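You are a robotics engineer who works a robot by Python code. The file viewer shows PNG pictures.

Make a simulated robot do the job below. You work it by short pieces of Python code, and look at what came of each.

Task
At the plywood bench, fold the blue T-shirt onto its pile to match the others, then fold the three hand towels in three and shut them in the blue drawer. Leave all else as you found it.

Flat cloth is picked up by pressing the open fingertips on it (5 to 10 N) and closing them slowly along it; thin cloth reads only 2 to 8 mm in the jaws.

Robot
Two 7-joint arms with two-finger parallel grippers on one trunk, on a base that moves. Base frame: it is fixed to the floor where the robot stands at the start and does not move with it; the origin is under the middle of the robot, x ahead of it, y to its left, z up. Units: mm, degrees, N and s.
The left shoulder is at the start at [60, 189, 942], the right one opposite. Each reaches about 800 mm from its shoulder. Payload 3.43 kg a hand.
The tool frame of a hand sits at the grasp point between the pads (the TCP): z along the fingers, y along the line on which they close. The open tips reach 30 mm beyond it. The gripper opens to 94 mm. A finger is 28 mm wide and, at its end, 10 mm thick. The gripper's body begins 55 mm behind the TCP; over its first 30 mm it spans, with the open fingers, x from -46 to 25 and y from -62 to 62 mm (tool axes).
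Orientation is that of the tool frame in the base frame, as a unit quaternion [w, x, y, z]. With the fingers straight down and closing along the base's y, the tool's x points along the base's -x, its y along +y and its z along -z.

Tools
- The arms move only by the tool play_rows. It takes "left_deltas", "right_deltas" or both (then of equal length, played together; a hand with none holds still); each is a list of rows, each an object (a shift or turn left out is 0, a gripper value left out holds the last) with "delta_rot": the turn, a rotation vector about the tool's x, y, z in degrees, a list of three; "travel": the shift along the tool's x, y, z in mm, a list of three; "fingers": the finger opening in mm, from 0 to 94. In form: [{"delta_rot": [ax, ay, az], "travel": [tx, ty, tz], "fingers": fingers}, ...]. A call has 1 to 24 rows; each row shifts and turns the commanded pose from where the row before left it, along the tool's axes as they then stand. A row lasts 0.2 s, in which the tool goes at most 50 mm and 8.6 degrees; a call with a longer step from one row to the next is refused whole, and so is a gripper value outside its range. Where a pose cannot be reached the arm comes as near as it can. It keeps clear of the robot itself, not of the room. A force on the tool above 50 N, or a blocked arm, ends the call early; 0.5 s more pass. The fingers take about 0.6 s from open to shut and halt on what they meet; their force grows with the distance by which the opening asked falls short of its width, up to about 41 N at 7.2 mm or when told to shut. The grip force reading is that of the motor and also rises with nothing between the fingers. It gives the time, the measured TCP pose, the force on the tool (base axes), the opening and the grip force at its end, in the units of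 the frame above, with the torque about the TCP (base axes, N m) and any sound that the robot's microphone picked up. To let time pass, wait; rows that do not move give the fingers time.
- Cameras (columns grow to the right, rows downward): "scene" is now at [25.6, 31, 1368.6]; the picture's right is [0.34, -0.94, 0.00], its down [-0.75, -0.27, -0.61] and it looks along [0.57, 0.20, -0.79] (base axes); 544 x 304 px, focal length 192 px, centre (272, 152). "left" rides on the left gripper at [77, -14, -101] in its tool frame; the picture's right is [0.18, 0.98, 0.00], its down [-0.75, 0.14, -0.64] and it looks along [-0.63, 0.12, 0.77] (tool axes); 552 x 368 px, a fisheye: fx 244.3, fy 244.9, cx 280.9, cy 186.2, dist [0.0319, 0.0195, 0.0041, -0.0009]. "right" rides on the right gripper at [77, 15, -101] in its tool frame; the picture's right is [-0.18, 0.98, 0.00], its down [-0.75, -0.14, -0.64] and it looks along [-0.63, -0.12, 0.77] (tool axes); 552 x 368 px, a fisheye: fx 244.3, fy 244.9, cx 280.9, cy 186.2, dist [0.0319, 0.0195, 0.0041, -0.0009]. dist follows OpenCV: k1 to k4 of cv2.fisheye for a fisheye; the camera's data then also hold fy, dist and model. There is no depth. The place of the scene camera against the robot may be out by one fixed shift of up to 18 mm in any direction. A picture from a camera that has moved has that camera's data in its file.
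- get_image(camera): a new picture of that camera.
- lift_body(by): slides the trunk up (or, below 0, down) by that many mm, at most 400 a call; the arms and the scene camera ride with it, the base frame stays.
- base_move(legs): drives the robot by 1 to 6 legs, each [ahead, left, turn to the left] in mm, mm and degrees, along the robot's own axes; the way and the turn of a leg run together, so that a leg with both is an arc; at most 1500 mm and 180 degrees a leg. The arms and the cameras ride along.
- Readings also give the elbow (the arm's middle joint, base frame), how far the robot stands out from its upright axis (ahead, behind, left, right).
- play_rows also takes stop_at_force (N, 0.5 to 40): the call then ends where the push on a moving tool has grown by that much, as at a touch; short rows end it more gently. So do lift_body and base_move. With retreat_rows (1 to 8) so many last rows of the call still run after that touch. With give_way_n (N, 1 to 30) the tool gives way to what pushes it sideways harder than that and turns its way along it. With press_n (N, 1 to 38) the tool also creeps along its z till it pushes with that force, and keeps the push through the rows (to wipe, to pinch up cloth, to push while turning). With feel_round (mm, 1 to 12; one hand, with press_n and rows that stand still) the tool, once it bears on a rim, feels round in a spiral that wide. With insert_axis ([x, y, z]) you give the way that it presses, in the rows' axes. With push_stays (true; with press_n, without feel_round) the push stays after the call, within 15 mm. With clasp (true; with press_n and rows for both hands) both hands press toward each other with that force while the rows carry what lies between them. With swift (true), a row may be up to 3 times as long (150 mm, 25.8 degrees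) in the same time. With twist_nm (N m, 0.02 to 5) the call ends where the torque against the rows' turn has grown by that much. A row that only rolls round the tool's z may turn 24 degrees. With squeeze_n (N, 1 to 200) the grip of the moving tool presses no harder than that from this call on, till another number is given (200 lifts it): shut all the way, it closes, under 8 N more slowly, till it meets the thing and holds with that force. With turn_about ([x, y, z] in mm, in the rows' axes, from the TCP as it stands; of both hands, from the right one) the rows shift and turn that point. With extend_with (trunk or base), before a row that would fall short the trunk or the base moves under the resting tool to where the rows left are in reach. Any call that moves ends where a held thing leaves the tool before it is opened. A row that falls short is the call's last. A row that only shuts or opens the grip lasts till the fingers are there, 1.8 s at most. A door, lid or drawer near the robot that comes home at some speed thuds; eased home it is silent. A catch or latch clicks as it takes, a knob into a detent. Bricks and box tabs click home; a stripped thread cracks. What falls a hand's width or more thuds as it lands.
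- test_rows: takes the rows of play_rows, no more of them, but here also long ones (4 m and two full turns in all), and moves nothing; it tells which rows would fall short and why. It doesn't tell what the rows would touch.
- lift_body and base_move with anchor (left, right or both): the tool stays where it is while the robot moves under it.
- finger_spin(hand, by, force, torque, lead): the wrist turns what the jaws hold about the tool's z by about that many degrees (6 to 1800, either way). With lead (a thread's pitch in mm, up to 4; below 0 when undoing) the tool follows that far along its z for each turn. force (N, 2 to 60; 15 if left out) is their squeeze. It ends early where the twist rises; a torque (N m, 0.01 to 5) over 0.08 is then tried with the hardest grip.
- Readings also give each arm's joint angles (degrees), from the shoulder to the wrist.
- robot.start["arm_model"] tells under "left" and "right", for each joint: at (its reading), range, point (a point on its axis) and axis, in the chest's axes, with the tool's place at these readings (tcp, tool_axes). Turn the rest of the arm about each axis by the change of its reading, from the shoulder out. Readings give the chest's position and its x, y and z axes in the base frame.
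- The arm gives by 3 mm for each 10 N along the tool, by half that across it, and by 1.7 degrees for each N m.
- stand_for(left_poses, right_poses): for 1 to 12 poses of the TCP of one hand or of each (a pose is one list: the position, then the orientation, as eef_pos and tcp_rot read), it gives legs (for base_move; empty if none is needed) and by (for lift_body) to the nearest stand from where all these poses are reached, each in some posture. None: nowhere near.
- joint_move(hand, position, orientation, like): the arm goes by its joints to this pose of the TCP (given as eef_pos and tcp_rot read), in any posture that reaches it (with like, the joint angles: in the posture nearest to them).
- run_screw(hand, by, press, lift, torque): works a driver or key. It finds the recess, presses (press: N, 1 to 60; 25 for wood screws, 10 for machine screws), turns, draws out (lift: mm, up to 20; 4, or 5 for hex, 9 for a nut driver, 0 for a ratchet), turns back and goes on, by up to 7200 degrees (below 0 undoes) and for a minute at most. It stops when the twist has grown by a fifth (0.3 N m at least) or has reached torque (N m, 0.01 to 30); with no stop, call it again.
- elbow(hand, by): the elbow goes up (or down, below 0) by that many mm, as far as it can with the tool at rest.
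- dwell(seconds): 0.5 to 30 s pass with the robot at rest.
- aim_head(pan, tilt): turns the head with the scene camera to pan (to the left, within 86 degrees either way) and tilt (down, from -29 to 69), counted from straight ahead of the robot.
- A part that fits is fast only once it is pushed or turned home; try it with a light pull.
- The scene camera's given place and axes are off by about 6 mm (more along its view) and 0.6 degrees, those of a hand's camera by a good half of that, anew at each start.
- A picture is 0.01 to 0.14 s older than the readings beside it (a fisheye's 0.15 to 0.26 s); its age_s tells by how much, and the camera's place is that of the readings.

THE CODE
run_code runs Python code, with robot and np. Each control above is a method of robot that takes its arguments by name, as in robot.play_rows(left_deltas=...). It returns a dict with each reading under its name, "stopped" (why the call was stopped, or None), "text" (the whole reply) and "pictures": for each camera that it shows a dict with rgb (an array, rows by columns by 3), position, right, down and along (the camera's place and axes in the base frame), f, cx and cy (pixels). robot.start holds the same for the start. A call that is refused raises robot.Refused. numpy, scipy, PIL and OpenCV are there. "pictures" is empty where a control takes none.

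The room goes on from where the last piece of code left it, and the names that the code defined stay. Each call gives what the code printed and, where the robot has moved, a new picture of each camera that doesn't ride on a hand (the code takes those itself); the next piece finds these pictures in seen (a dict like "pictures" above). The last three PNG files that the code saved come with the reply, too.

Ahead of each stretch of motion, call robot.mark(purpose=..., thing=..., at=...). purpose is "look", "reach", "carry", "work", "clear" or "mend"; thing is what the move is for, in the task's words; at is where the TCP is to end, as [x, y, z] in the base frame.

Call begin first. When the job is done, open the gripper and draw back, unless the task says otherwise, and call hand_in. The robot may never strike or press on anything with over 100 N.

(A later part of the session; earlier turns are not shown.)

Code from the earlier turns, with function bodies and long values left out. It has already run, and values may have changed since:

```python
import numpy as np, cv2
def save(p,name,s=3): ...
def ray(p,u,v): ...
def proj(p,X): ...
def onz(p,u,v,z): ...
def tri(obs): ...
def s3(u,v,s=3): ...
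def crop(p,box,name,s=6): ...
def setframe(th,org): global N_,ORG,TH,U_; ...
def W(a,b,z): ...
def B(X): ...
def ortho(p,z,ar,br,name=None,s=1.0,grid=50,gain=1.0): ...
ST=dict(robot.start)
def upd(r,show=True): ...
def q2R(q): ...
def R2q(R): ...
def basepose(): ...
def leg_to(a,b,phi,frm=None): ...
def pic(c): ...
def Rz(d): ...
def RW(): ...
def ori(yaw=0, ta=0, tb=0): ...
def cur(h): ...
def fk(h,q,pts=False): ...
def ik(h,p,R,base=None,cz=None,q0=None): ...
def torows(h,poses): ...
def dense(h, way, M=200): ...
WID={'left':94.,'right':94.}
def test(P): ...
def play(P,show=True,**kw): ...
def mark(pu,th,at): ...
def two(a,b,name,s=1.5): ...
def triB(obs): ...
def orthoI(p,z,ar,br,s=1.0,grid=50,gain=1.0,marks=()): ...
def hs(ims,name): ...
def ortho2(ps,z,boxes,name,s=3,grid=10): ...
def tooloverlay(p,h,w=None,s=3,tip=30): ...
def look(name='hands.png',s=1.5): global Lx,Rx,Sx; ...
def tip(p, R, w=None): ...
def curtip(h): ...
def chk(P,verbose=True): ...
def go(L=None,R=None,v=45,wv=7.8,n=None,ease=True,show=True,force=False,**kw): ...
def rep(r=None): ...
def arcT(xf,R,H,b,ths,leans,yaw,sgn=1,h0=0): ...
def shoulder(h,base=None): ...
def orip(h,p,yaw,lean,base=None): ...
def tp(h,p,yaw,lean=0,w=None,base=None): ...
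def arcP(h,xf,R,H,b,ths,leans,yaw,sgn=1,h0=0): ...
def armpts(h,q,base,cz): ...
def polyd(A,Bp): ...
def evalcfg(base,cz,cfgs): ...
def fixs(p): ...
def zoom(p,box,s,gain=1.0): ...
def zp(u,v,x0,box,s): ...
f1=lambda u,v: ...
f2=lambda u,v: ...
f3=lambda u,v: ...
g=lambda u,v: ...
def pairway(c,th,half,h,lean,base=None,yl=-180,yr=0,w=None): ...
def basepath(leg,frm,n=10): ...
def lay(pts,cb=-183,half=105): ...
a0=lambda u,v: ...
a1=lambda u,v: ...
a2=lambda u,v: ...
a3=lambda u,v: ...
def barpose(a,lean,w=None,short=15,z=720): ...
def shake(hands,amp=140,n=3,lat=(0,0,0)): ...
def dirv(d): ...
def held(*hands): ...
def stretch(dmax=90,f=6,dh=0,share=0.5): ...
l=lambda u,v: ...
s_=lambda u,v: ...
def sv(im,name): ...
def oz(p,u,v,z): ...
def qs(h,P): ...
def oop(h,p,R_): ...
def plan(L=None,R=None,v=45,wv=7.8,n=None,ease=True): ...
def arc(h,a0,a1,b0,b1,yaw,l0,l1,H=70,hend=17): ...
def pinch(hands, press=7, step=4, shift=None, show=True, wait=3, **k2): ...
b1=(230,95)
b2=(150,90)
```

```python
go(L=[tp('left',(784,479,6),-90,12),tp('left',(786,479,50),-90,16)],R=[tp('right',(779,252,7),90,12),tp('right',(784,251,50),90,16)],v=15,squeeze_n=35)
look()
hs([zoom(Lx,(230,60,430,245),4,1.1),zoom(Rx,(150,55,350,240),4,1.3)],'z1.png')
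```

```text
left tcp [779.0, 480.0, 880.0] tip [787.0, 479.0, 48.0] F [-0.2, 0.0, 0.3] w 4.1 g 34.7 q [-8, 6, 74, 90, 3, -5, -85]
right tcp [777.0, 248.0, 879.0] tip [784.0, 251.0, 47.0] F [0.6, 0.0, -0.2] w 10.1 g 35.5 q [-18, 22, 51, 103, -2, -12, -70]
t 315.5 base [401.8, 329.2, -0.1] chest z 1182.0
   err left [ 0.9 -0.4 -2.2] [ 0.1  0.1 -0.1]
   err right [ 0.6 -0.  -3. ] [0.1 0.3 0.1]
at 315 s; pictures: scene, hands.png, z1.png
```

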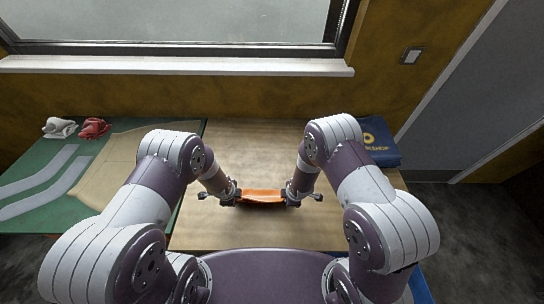

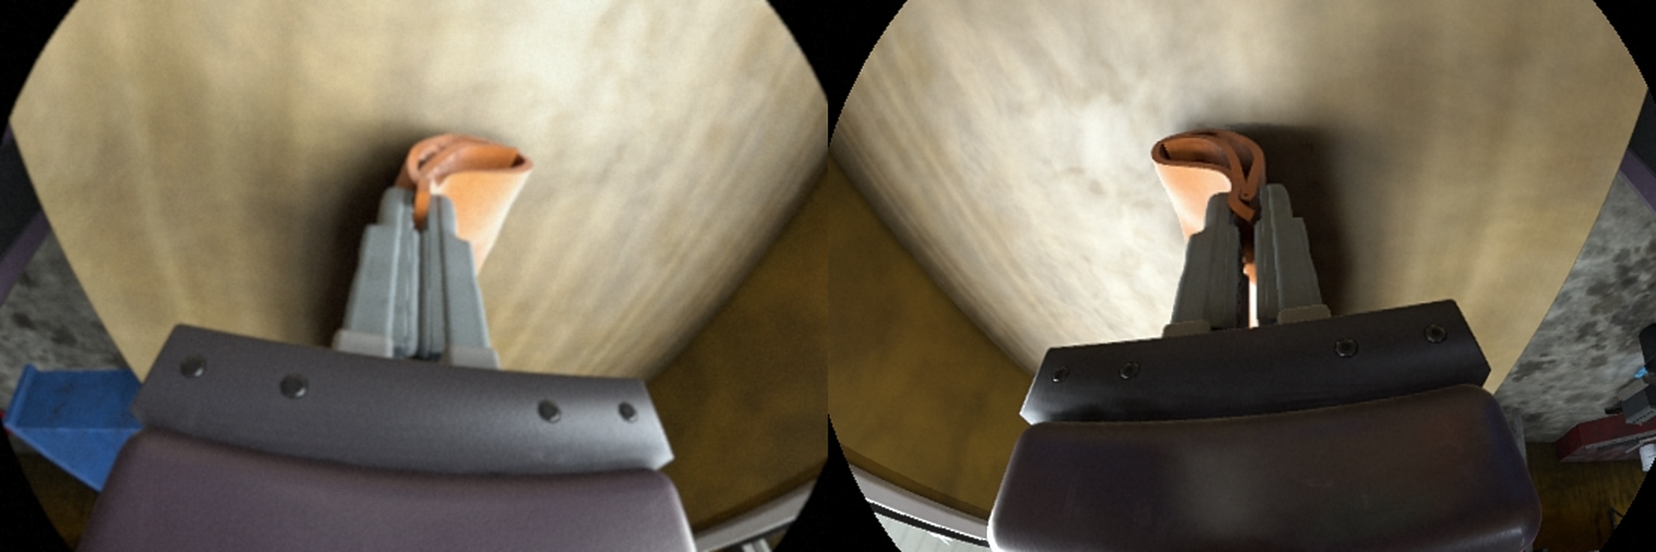

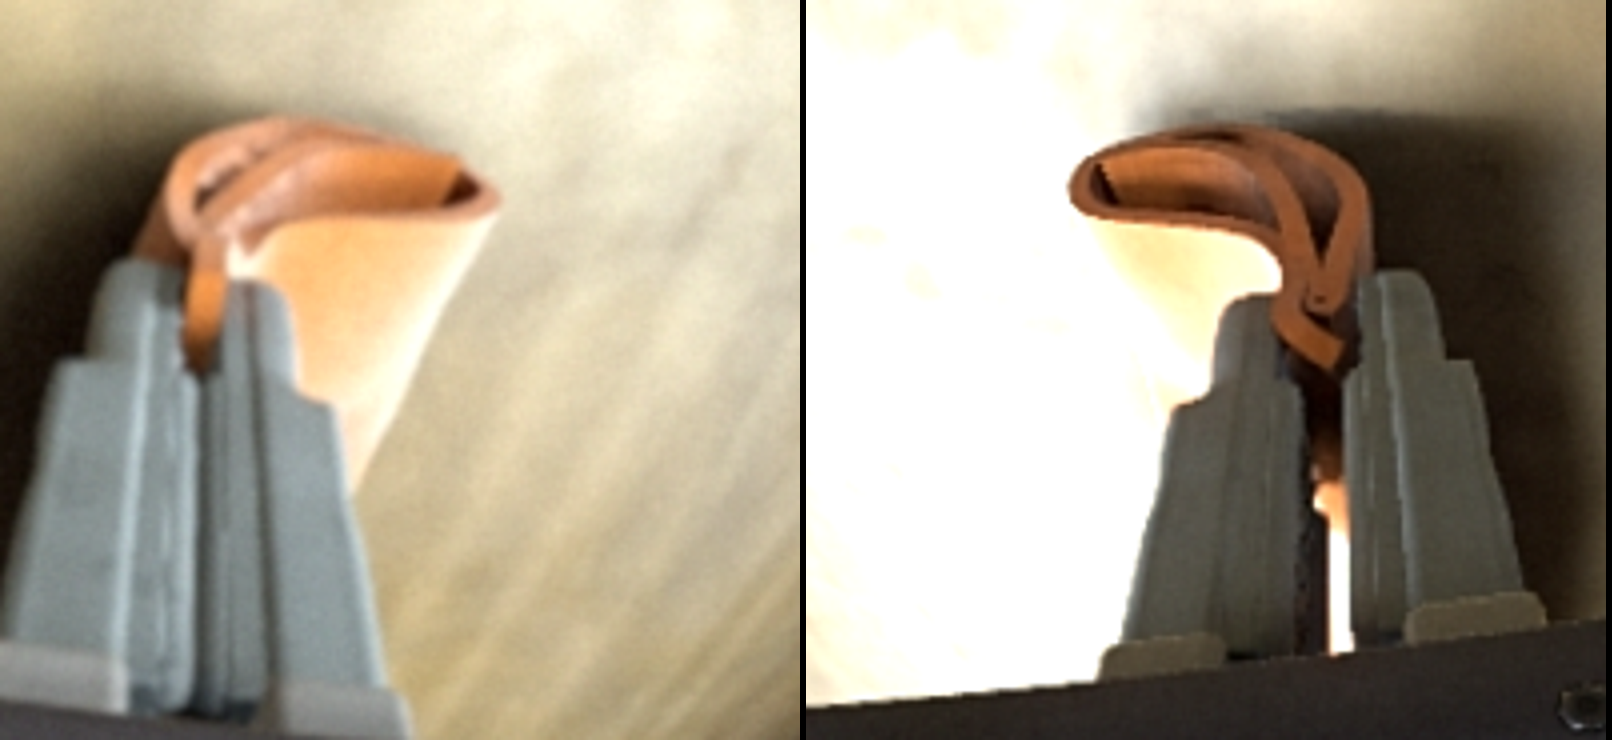

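```python
mark('mend','folded orange hand towel',(778,476,838))
go(L=[tp('left',(784,479,14),-90,12)],R=[tp('right',(779,252,9),90,12)],v=20,show=False)
WID['left']=4.
go(L=[tp('left',(780,478,22),-90,12,24),tp('left',(777,476,13),-90,12,50)],n=4)
look()
hs([zoom(Lx,(230,60,430,245),4,1.1),orthoI(Lx,806,(720,900),(400,540),4,grid=20)],'z1.png')
```

```text
left tcp [770.0, 477.0, 846.0] tip [776.0, 477.0, 14.0] F [-0.4, 0.2, 0.5] w 49.9 g 0.0 q [-8, 16, 69, 89, 3, -6, -85]
right tcp [773.0, 251.0, 843.0] tip [780.0, 253.0, 11.0] F [0.2, 1.2, 4.0] w 10.1 g 35.1 q [-19, 29, 51, 98, 0, -10, -71]
t 318.9 base [401.8, 329.2, -0.1] chest z 1180.3
   err left [-0.4  0.6  0.6] [0.2 0.3 0. ]
at 319 s; pictures: scene, hands.png, z1.png
```

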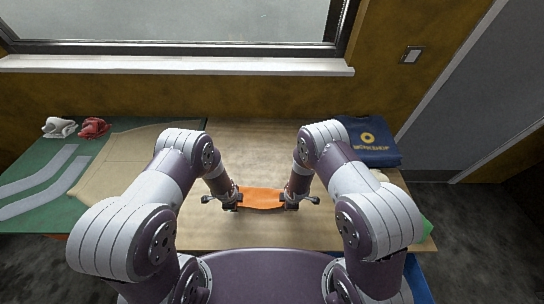

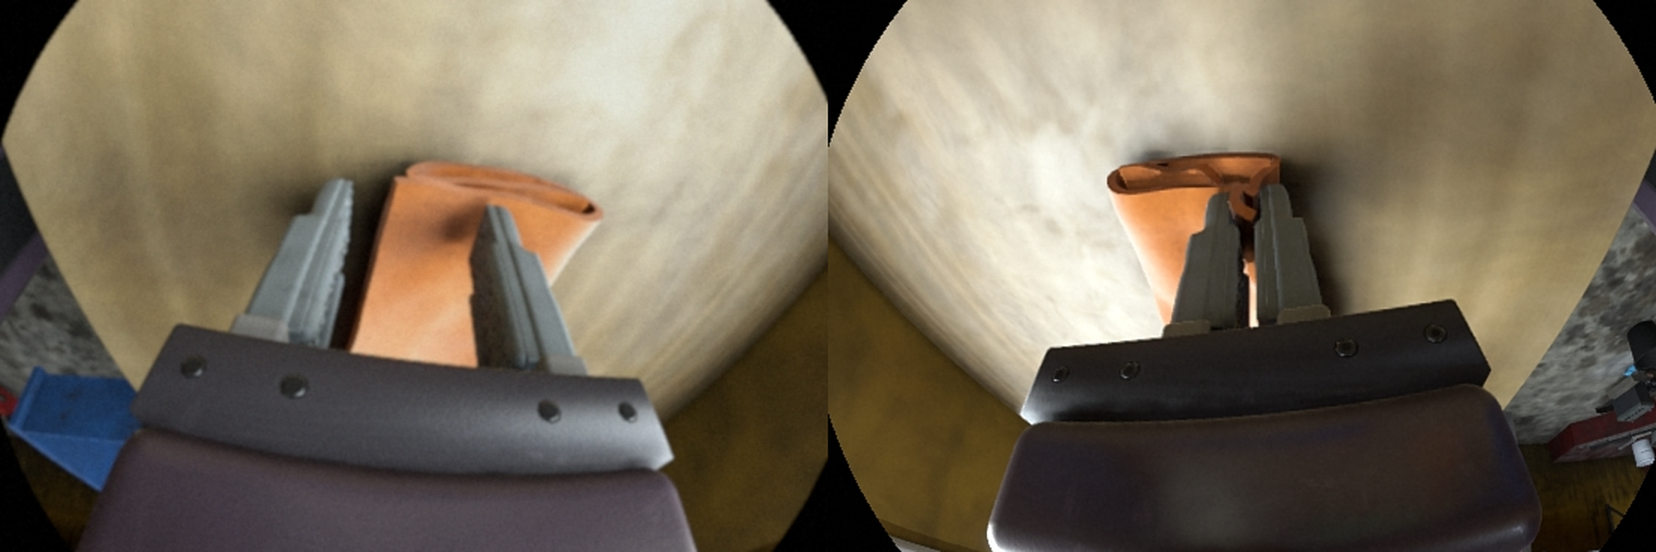

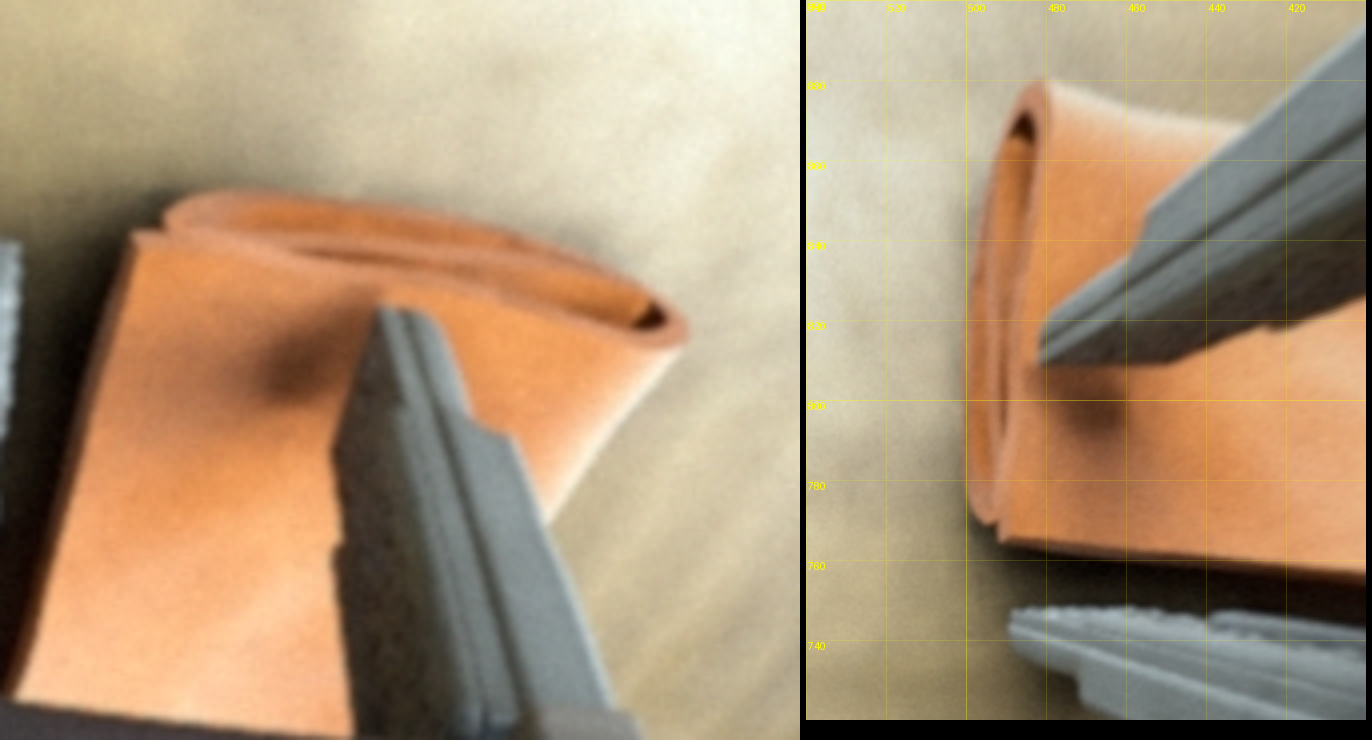

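```python
r=pinch(['left'],press=7,shift={'left':(15,0,3.2)},wait=4,squeeze_n=35)
assert ST['left_gripper_width']>8
mark('carry','folded orange hand towel',(480,55,730))
go(L=[tp('left',(789,477,50),-90,14),tp('left',(780,477,125),-90,16)],R=[tp('right',(784,252,50),90,14),tp('right',(780,251,125),90,16)],v=25)
look()
```

```text
left tcp [788.0, 477.0, 838.0] tip [794.0, 476.0, 5.0] F [-2.2, 0.1, 8.3] w 7.5 g 33.1 q [-8, 21, 66, 85, 5, -4, -87]
right tcp [773.0, 251.0, 843.0] tip [779.0, 253.0, 11.0] F [0.5, 1.3, 3.9] w 10.1 g 34.9 q [-19, 29, 51, 98, 0, -10, -71]
t 322.8 base [401.8, 329.2, -0.1] chest z 1180.3
Traceback (most recent call last):
  File "code126", line 2, in <module>
    assert ST['left_gripper_width']>8
           ^^^^^^^^^^^^^^^^^^^^^^^^^^
AssertionError
at 323 s; pictures: scene
```

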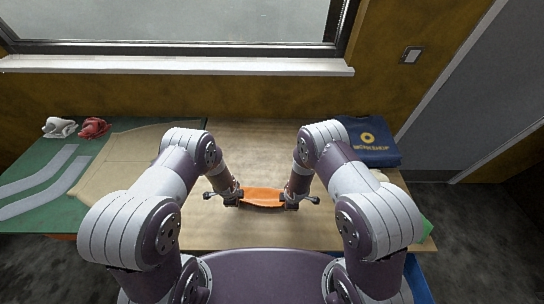

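```python
look()
hs([zoom(Lx,(240,90,400,200),7,1.2)],'z1.png')
```

```text
at 323 s; pictures: hands.png, z1.png
```

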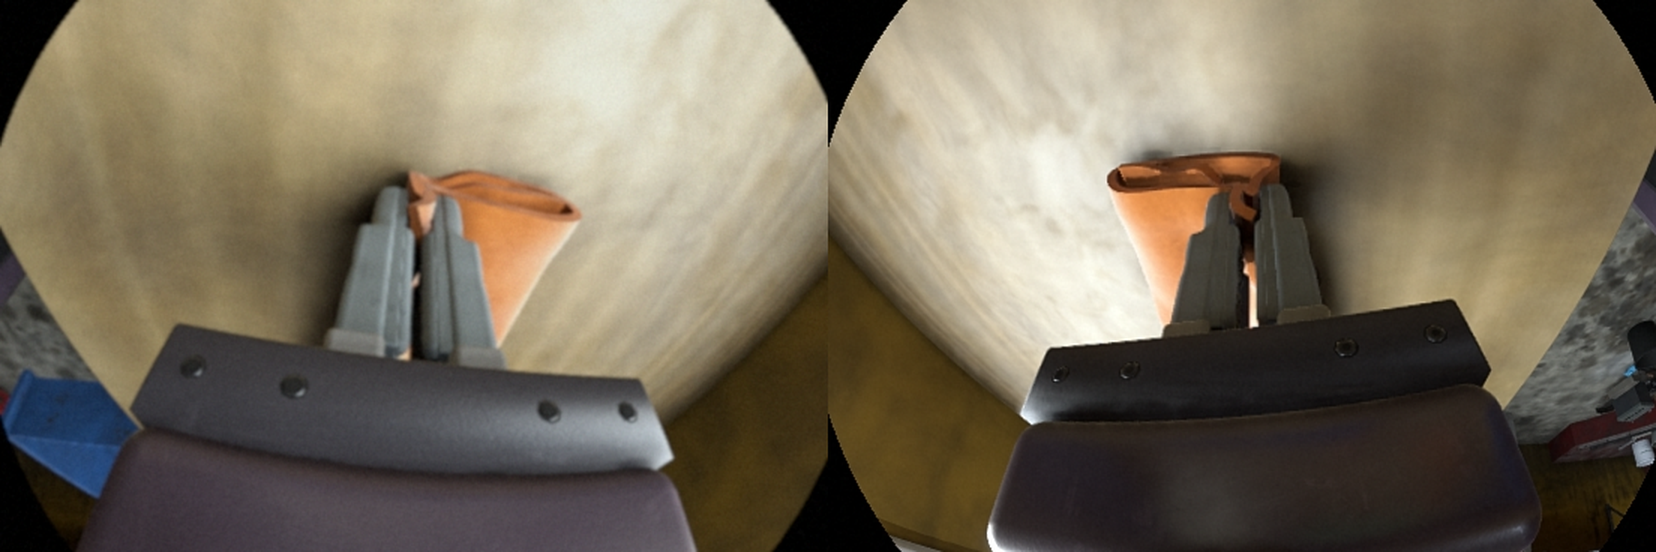

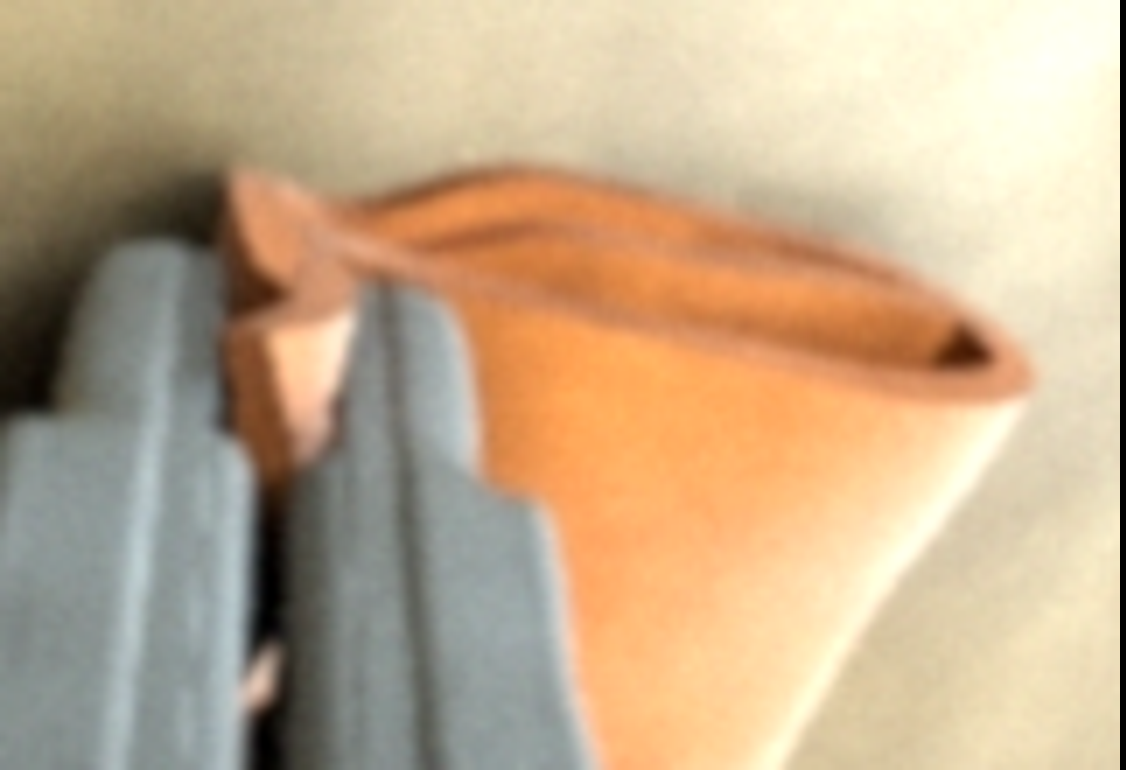

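```python
mark('carry','folded orange hand towel',(480,55,730))
go(L=[tp('left',(789,477,50),-90,14),tp('left',(780,477,120),-90,16)],R=[tp('right',(784,252,50),90,14),tp('right',(780,251,120),90,16)],v=25)
look()
hs([zoom(Lx,(200,40,400,225),4,1.1),zoom(Rx,(180,35,380,220),4,1.3)],'z1.png')
```

```text
left tcp [771.0, 478.0, 949.0] tip [779.0, 477.0, 117.0] F [-0.2, 0.1, 0.3] w 6.4 g 34.8 q [-8, 0, 56, 109, 6, -1, -88]
right tcp [771.0, 248.0, 951.0] tip [779.0, 250.0, 119.0] F [1.2, -0.1, 0.0] w 10.1 g 34.7 q [-19, 9, 45, 112, 1, -2, -72]
t 324.6 base [401.7, 329.2, -0.1] chest z 1180.2
   err left [-0.8  0.  -2.9] [-0.1  0.2 -0.3]
   err right [-0.8 -0.7 -1.2] [-0.2  0.3 -0.3]
at 325 s; pictures: scene, hands.png, z1.png
```

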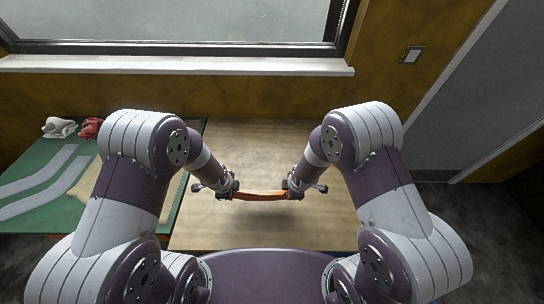

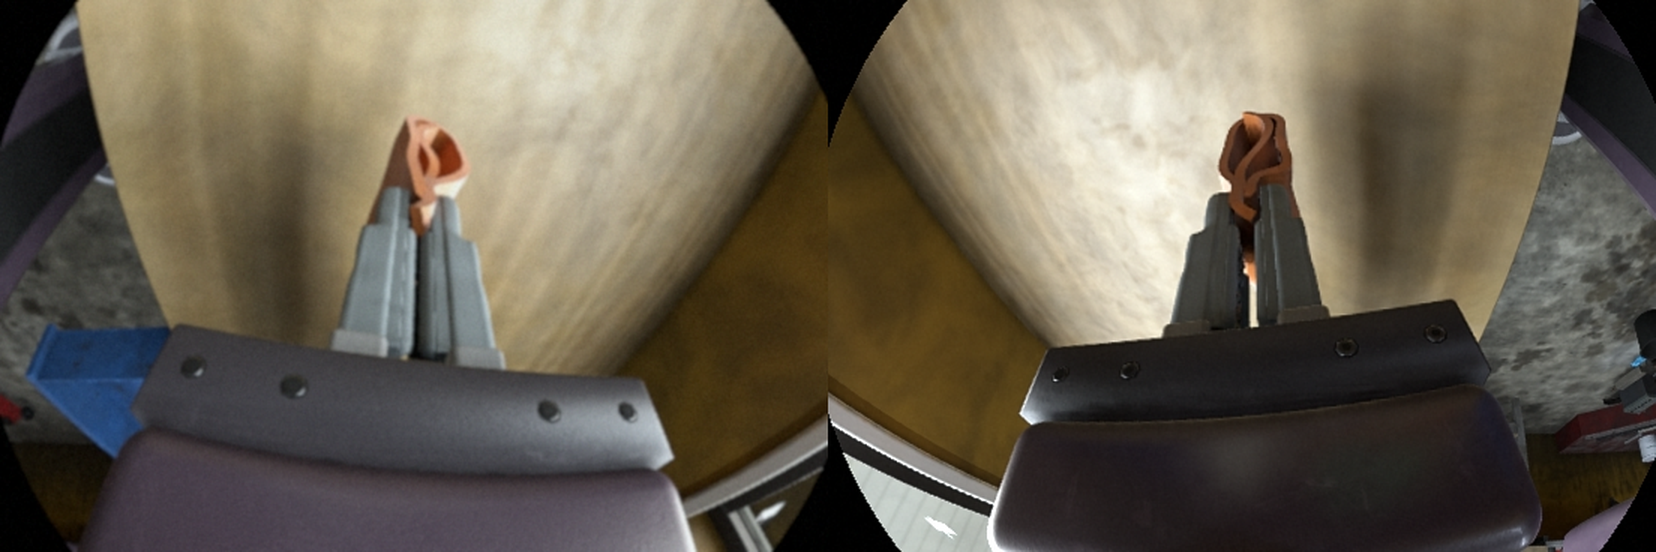

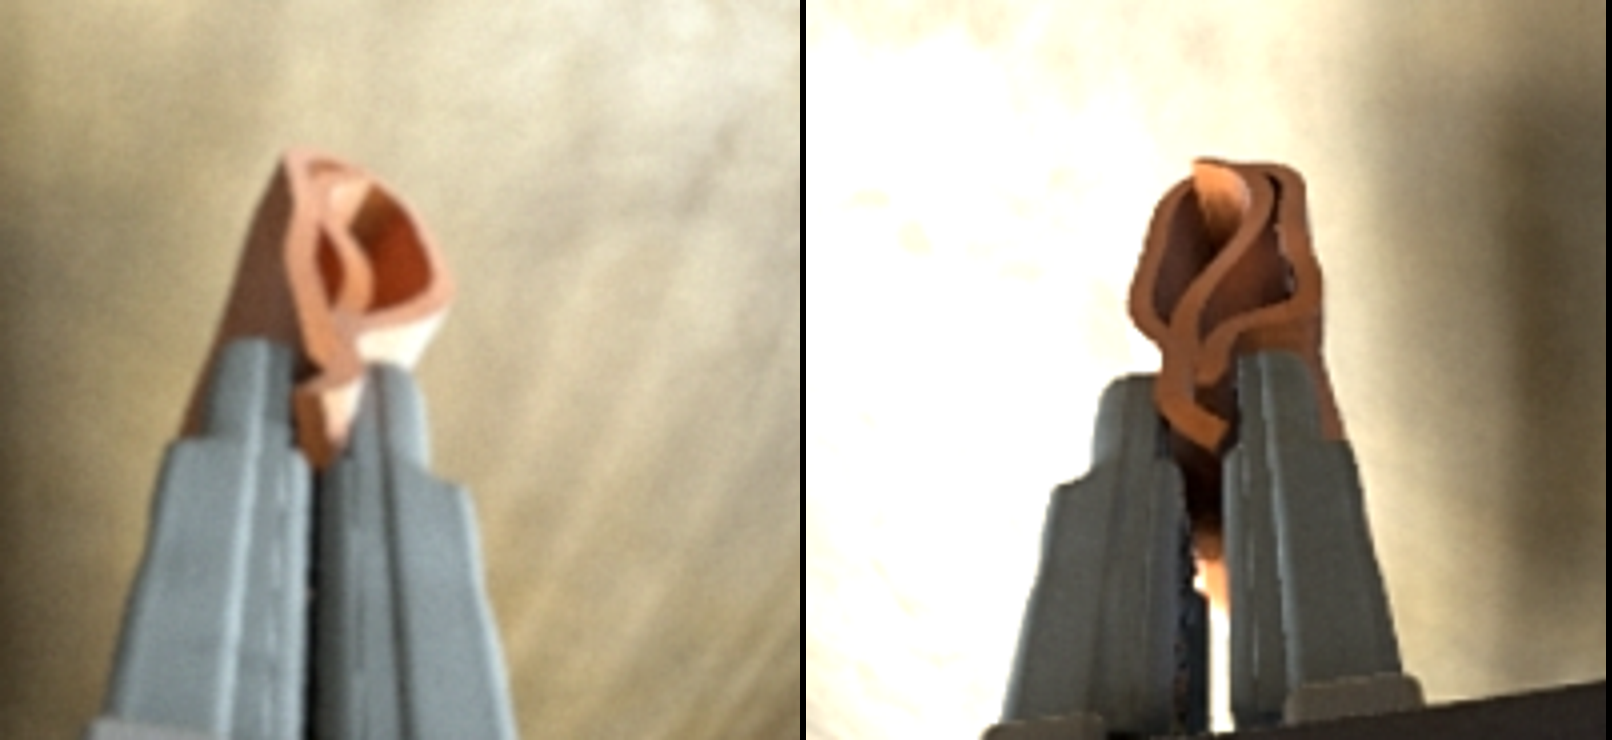

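```python
r=robot.base_move(legs=[leg_to(135,-92,0)]); upd(r)
look()
sv(zoom(Sx,(170,130,400,280),6,1.3),'z2.png')
```

```text
left tcp [510.0, 59.0, 949.0] tip [518.0, 58.0, 117.0] F [-0.4, 0.3, 0.2] w 6.4 g 35.5 q [-8, 1, 55, 110, 7, -2, -88]
right tcp [514.0, -171.0, 950.0] tip [521.0, -169.0, 119.0] F [0.7, -0.1, 0.1] w 10.1 g 35.4 q [-19, 9, 45, 113, 2, -2, -73]
t 329.2 base [139.0, -92.3, 0.8] chest z 1180.4
at 329 s; pictures: scene, hands.png, z2.png
```

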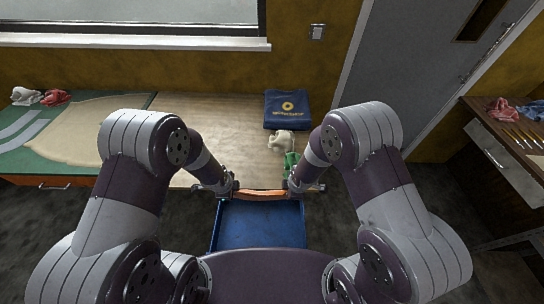

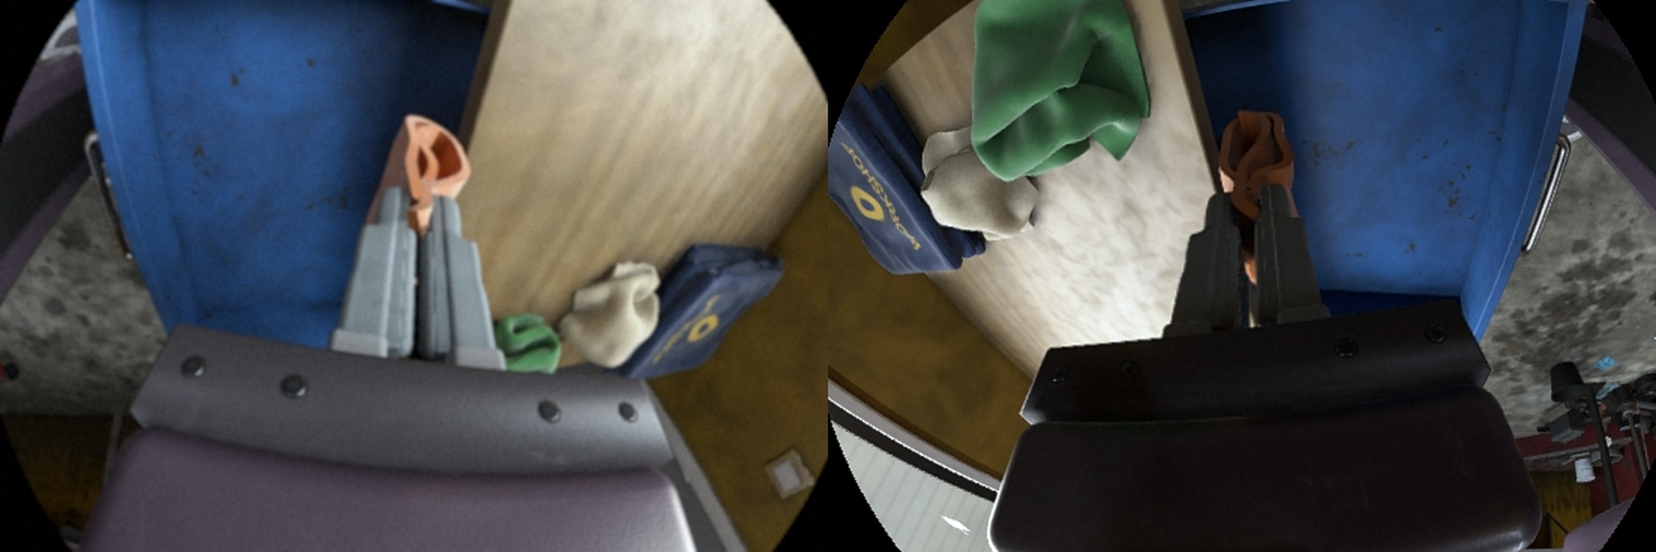

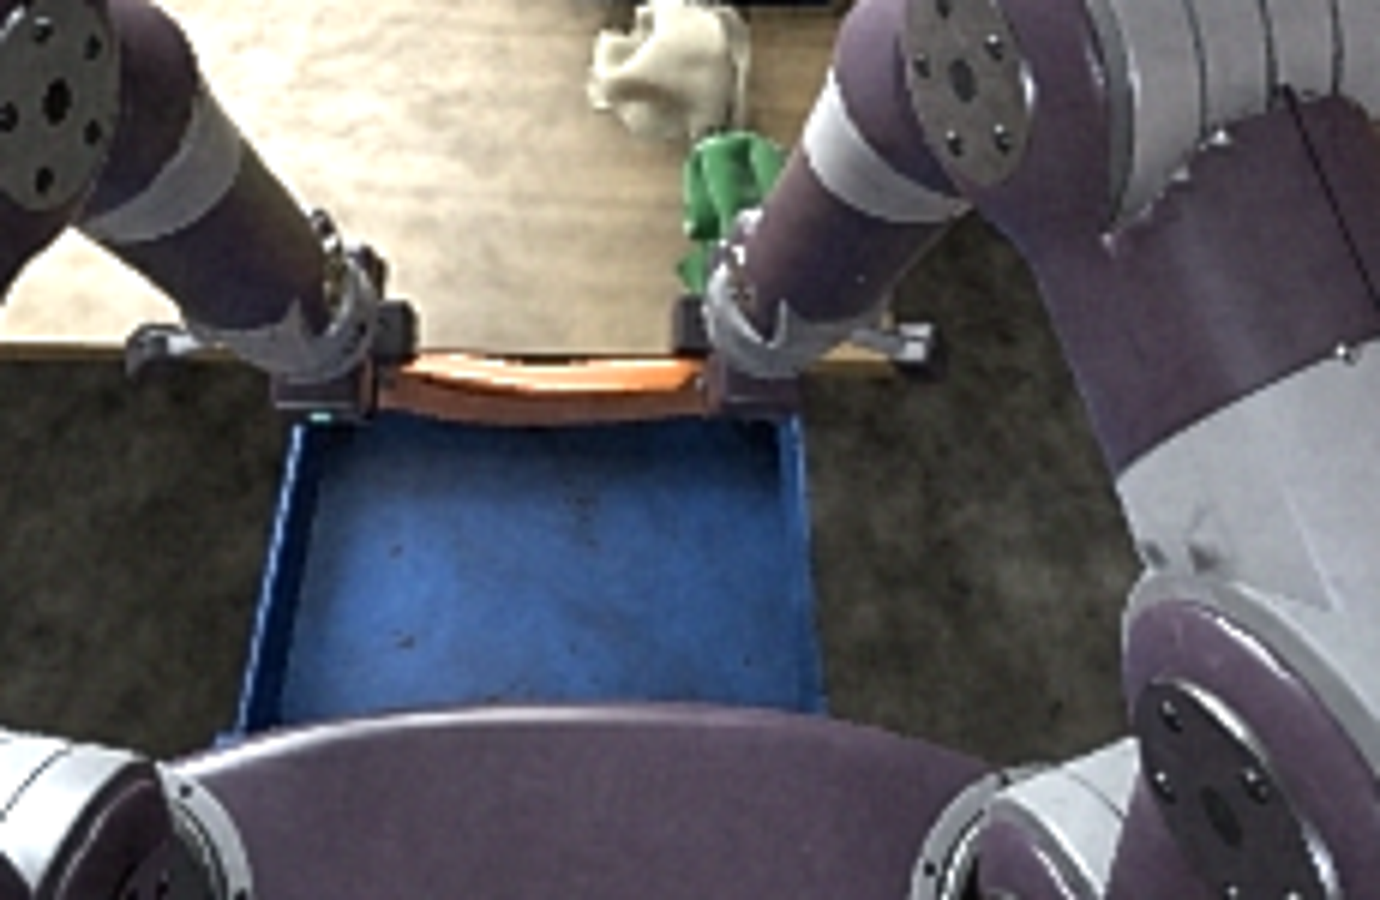

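```python
bs=(170,130)
print(triB([(Lx,237/1.5,78/1.5),(Sx,*zp(397,549,0,bs,6)),(Rx,(1410-828)/1.5,247/1.5)]))
print(triB([(Lx,237/1.5,78/1.5),(Sx,*zp(397,549,0,bs,6))]))
print(triB([(Lx,318/1.5,205/1.5),(Sx,*zp(587,505,0,bs,6)),(Rx,(1325-828)/1.5,152/1.5)]))
hs([orthoI(p,685,(280,720),(-280,160),1.3,grid=40,gain=2) for p in (Lx,Sx,Rx)],'o.png')
sv(np.hstack([zoom(Lx,(40,0,340,240),3,2.0),zoom(Rx,(220,0,520,240),3,2.2)]),'z1.png')
```

```text
(array([431.2,  49.7, 711.4]), [22.5, 35.5, 24.9])
(array([435.8,  59.7, 768.1]), [21.1, 21.1])
(array([505.7, -85. , 688.8]), [14.3, 8.4, 6.9])
at 329 s; pictures: o.png, z1.png
```

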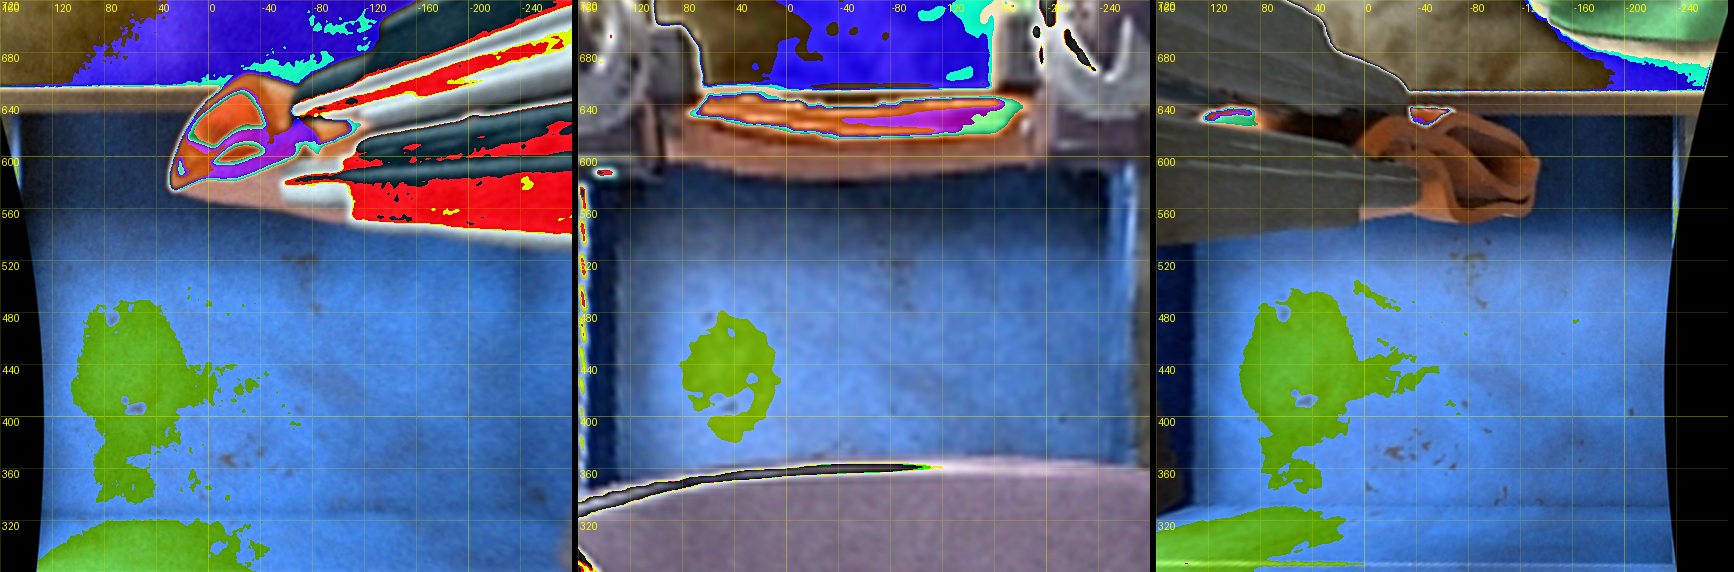

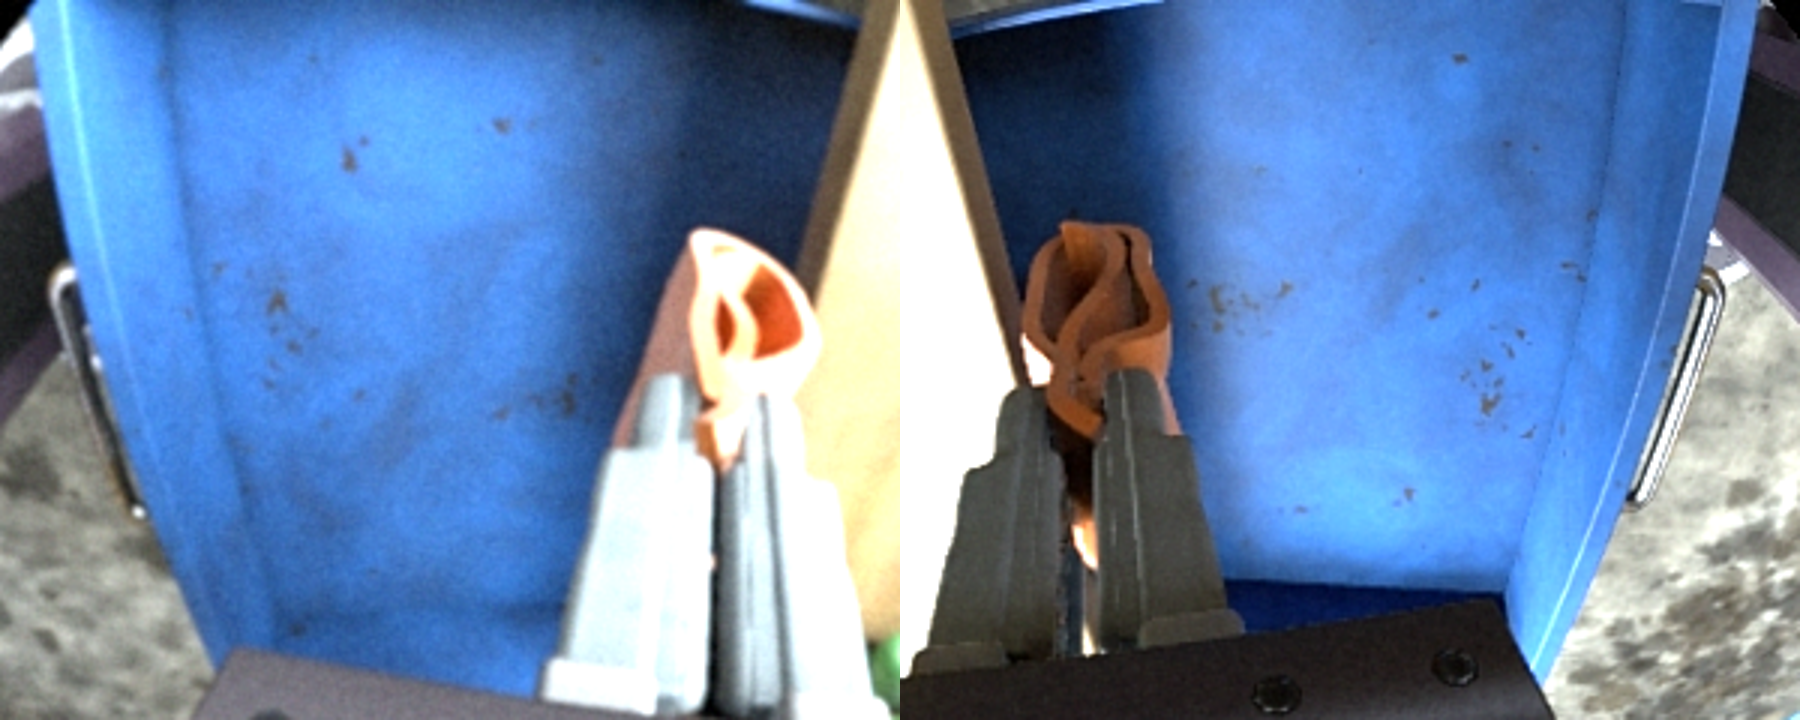

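```python
HF=-118
def two_(a,h,lean,w=None,bl=57,br=-169): return tp('left',(a,bl,h),-90,lean,w),tp('right',(a,br,h),90,lean,w)
way=[two_(535,40,16),two_(538,-25,16),two_(515,-62,17),two_(485,-88,18),two_(470,-98,18)]
L,R=map(list,zip(*way))
go(L=L,R=R,v=32)
look()
```

```text
left tcp [460.0, 57.0, 734.0] tip [469.0, 56.0, -97.0] F [-0.1, 0.1, 0.4] w 6.4 g 35.2 q [-10, 45, 70, 81, 0, -34, -82]
right tcp [460.0, -173.0, 734.0] tip [469.0, -170.0, -98.0] F [0.9, 0.0, 0.1] w 10.1 g 35.2 q [-22, 50, 60, 86, 0, -35, -67]
t 331.8 base [139.0, -92.2, 0.8] chest z 1184.3
   err left [-1.2 -0.9  0.7] [ 0.1 -0.1 -0. ]
   err right [-1.1 -0.6  0.4] [ 0.1 -0.   0.2]
at 332 s; pictures: scene, hands.png
```

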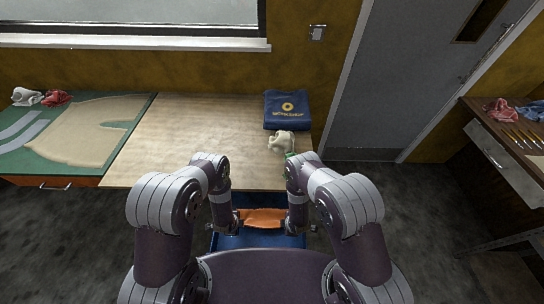

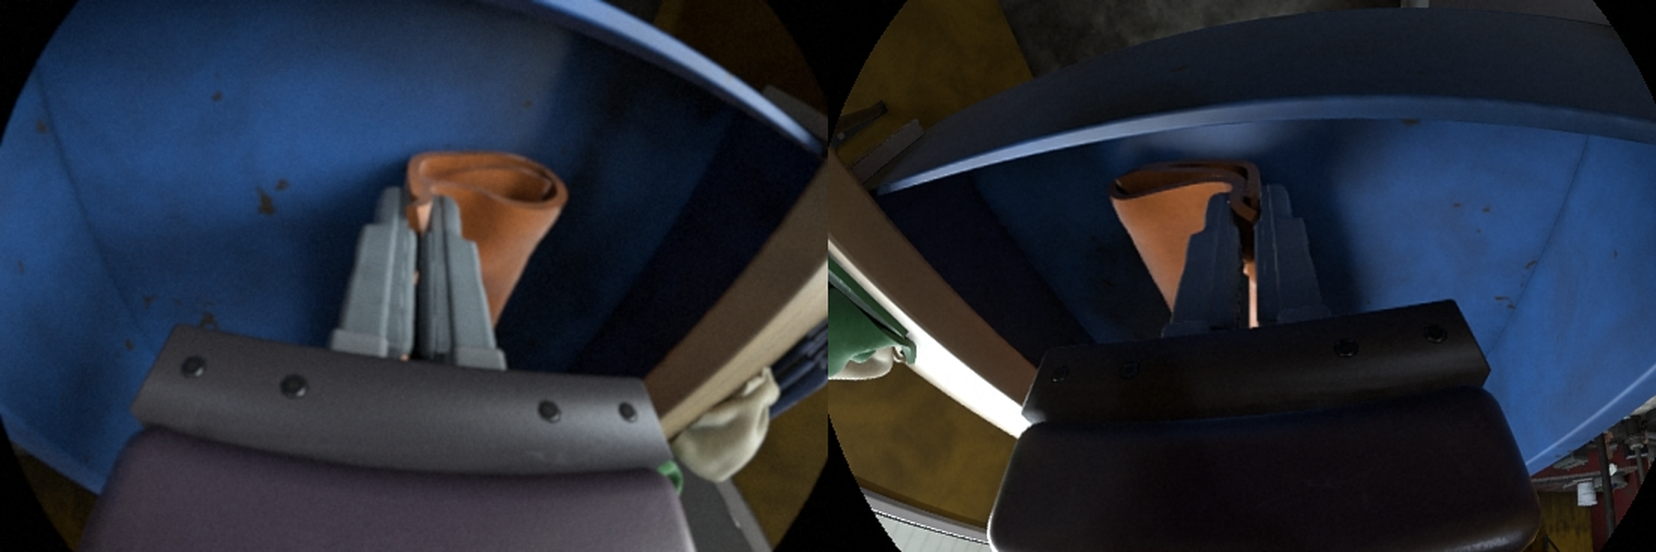

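```python
look()
hs([orthoI(p,680,(300,760),(-280,160),1.6,grid=40,gain=1.0) for p in (Lx,Rx)],'o.png')
sv(np.hstack([zoom(Lx,(250,0,552,300),3,2.5),zoom(Rx,(0,0,302,300),3,2.5)]),'z1.png')
for u,v in ((728,112),(650,240),(570,365)): print('L back',oz(Lx,u/1.5,v/1.5,680))
for u,v in ((975,175),(1030,260),(1085,335)): print('R back',oz(Rx,(u-828)/1.5,v/1.5,680))
print('L fold',oz(Lx,567/1.5,195/1.5,692),'R fold',oz(Rx,(1110-828)/1.5,190/1.5,692))
print(triB([(Lx,265/1.5,203/1.5)]+[(Sx,0,0)]) if False else oz(Lx,265/1.5,203/1.5,680),oz(Lx,265/1.5,203/1.5,690))
```

```text
L back [689. 140. 680.]
L back [683.  23. 680.]
L back [ 701. -157.  680.]
R back [ 679. -198.  680.]
R back [ 687. -110.  680.]
R back [698.   5. 680.]
L fold [555.  65. 692.] R fold [ 546. -180.  692.]
[405.  52. 680.] [406.  58. 690.]
at 332 s; pictures: hands.png, o.png, z1.png
```

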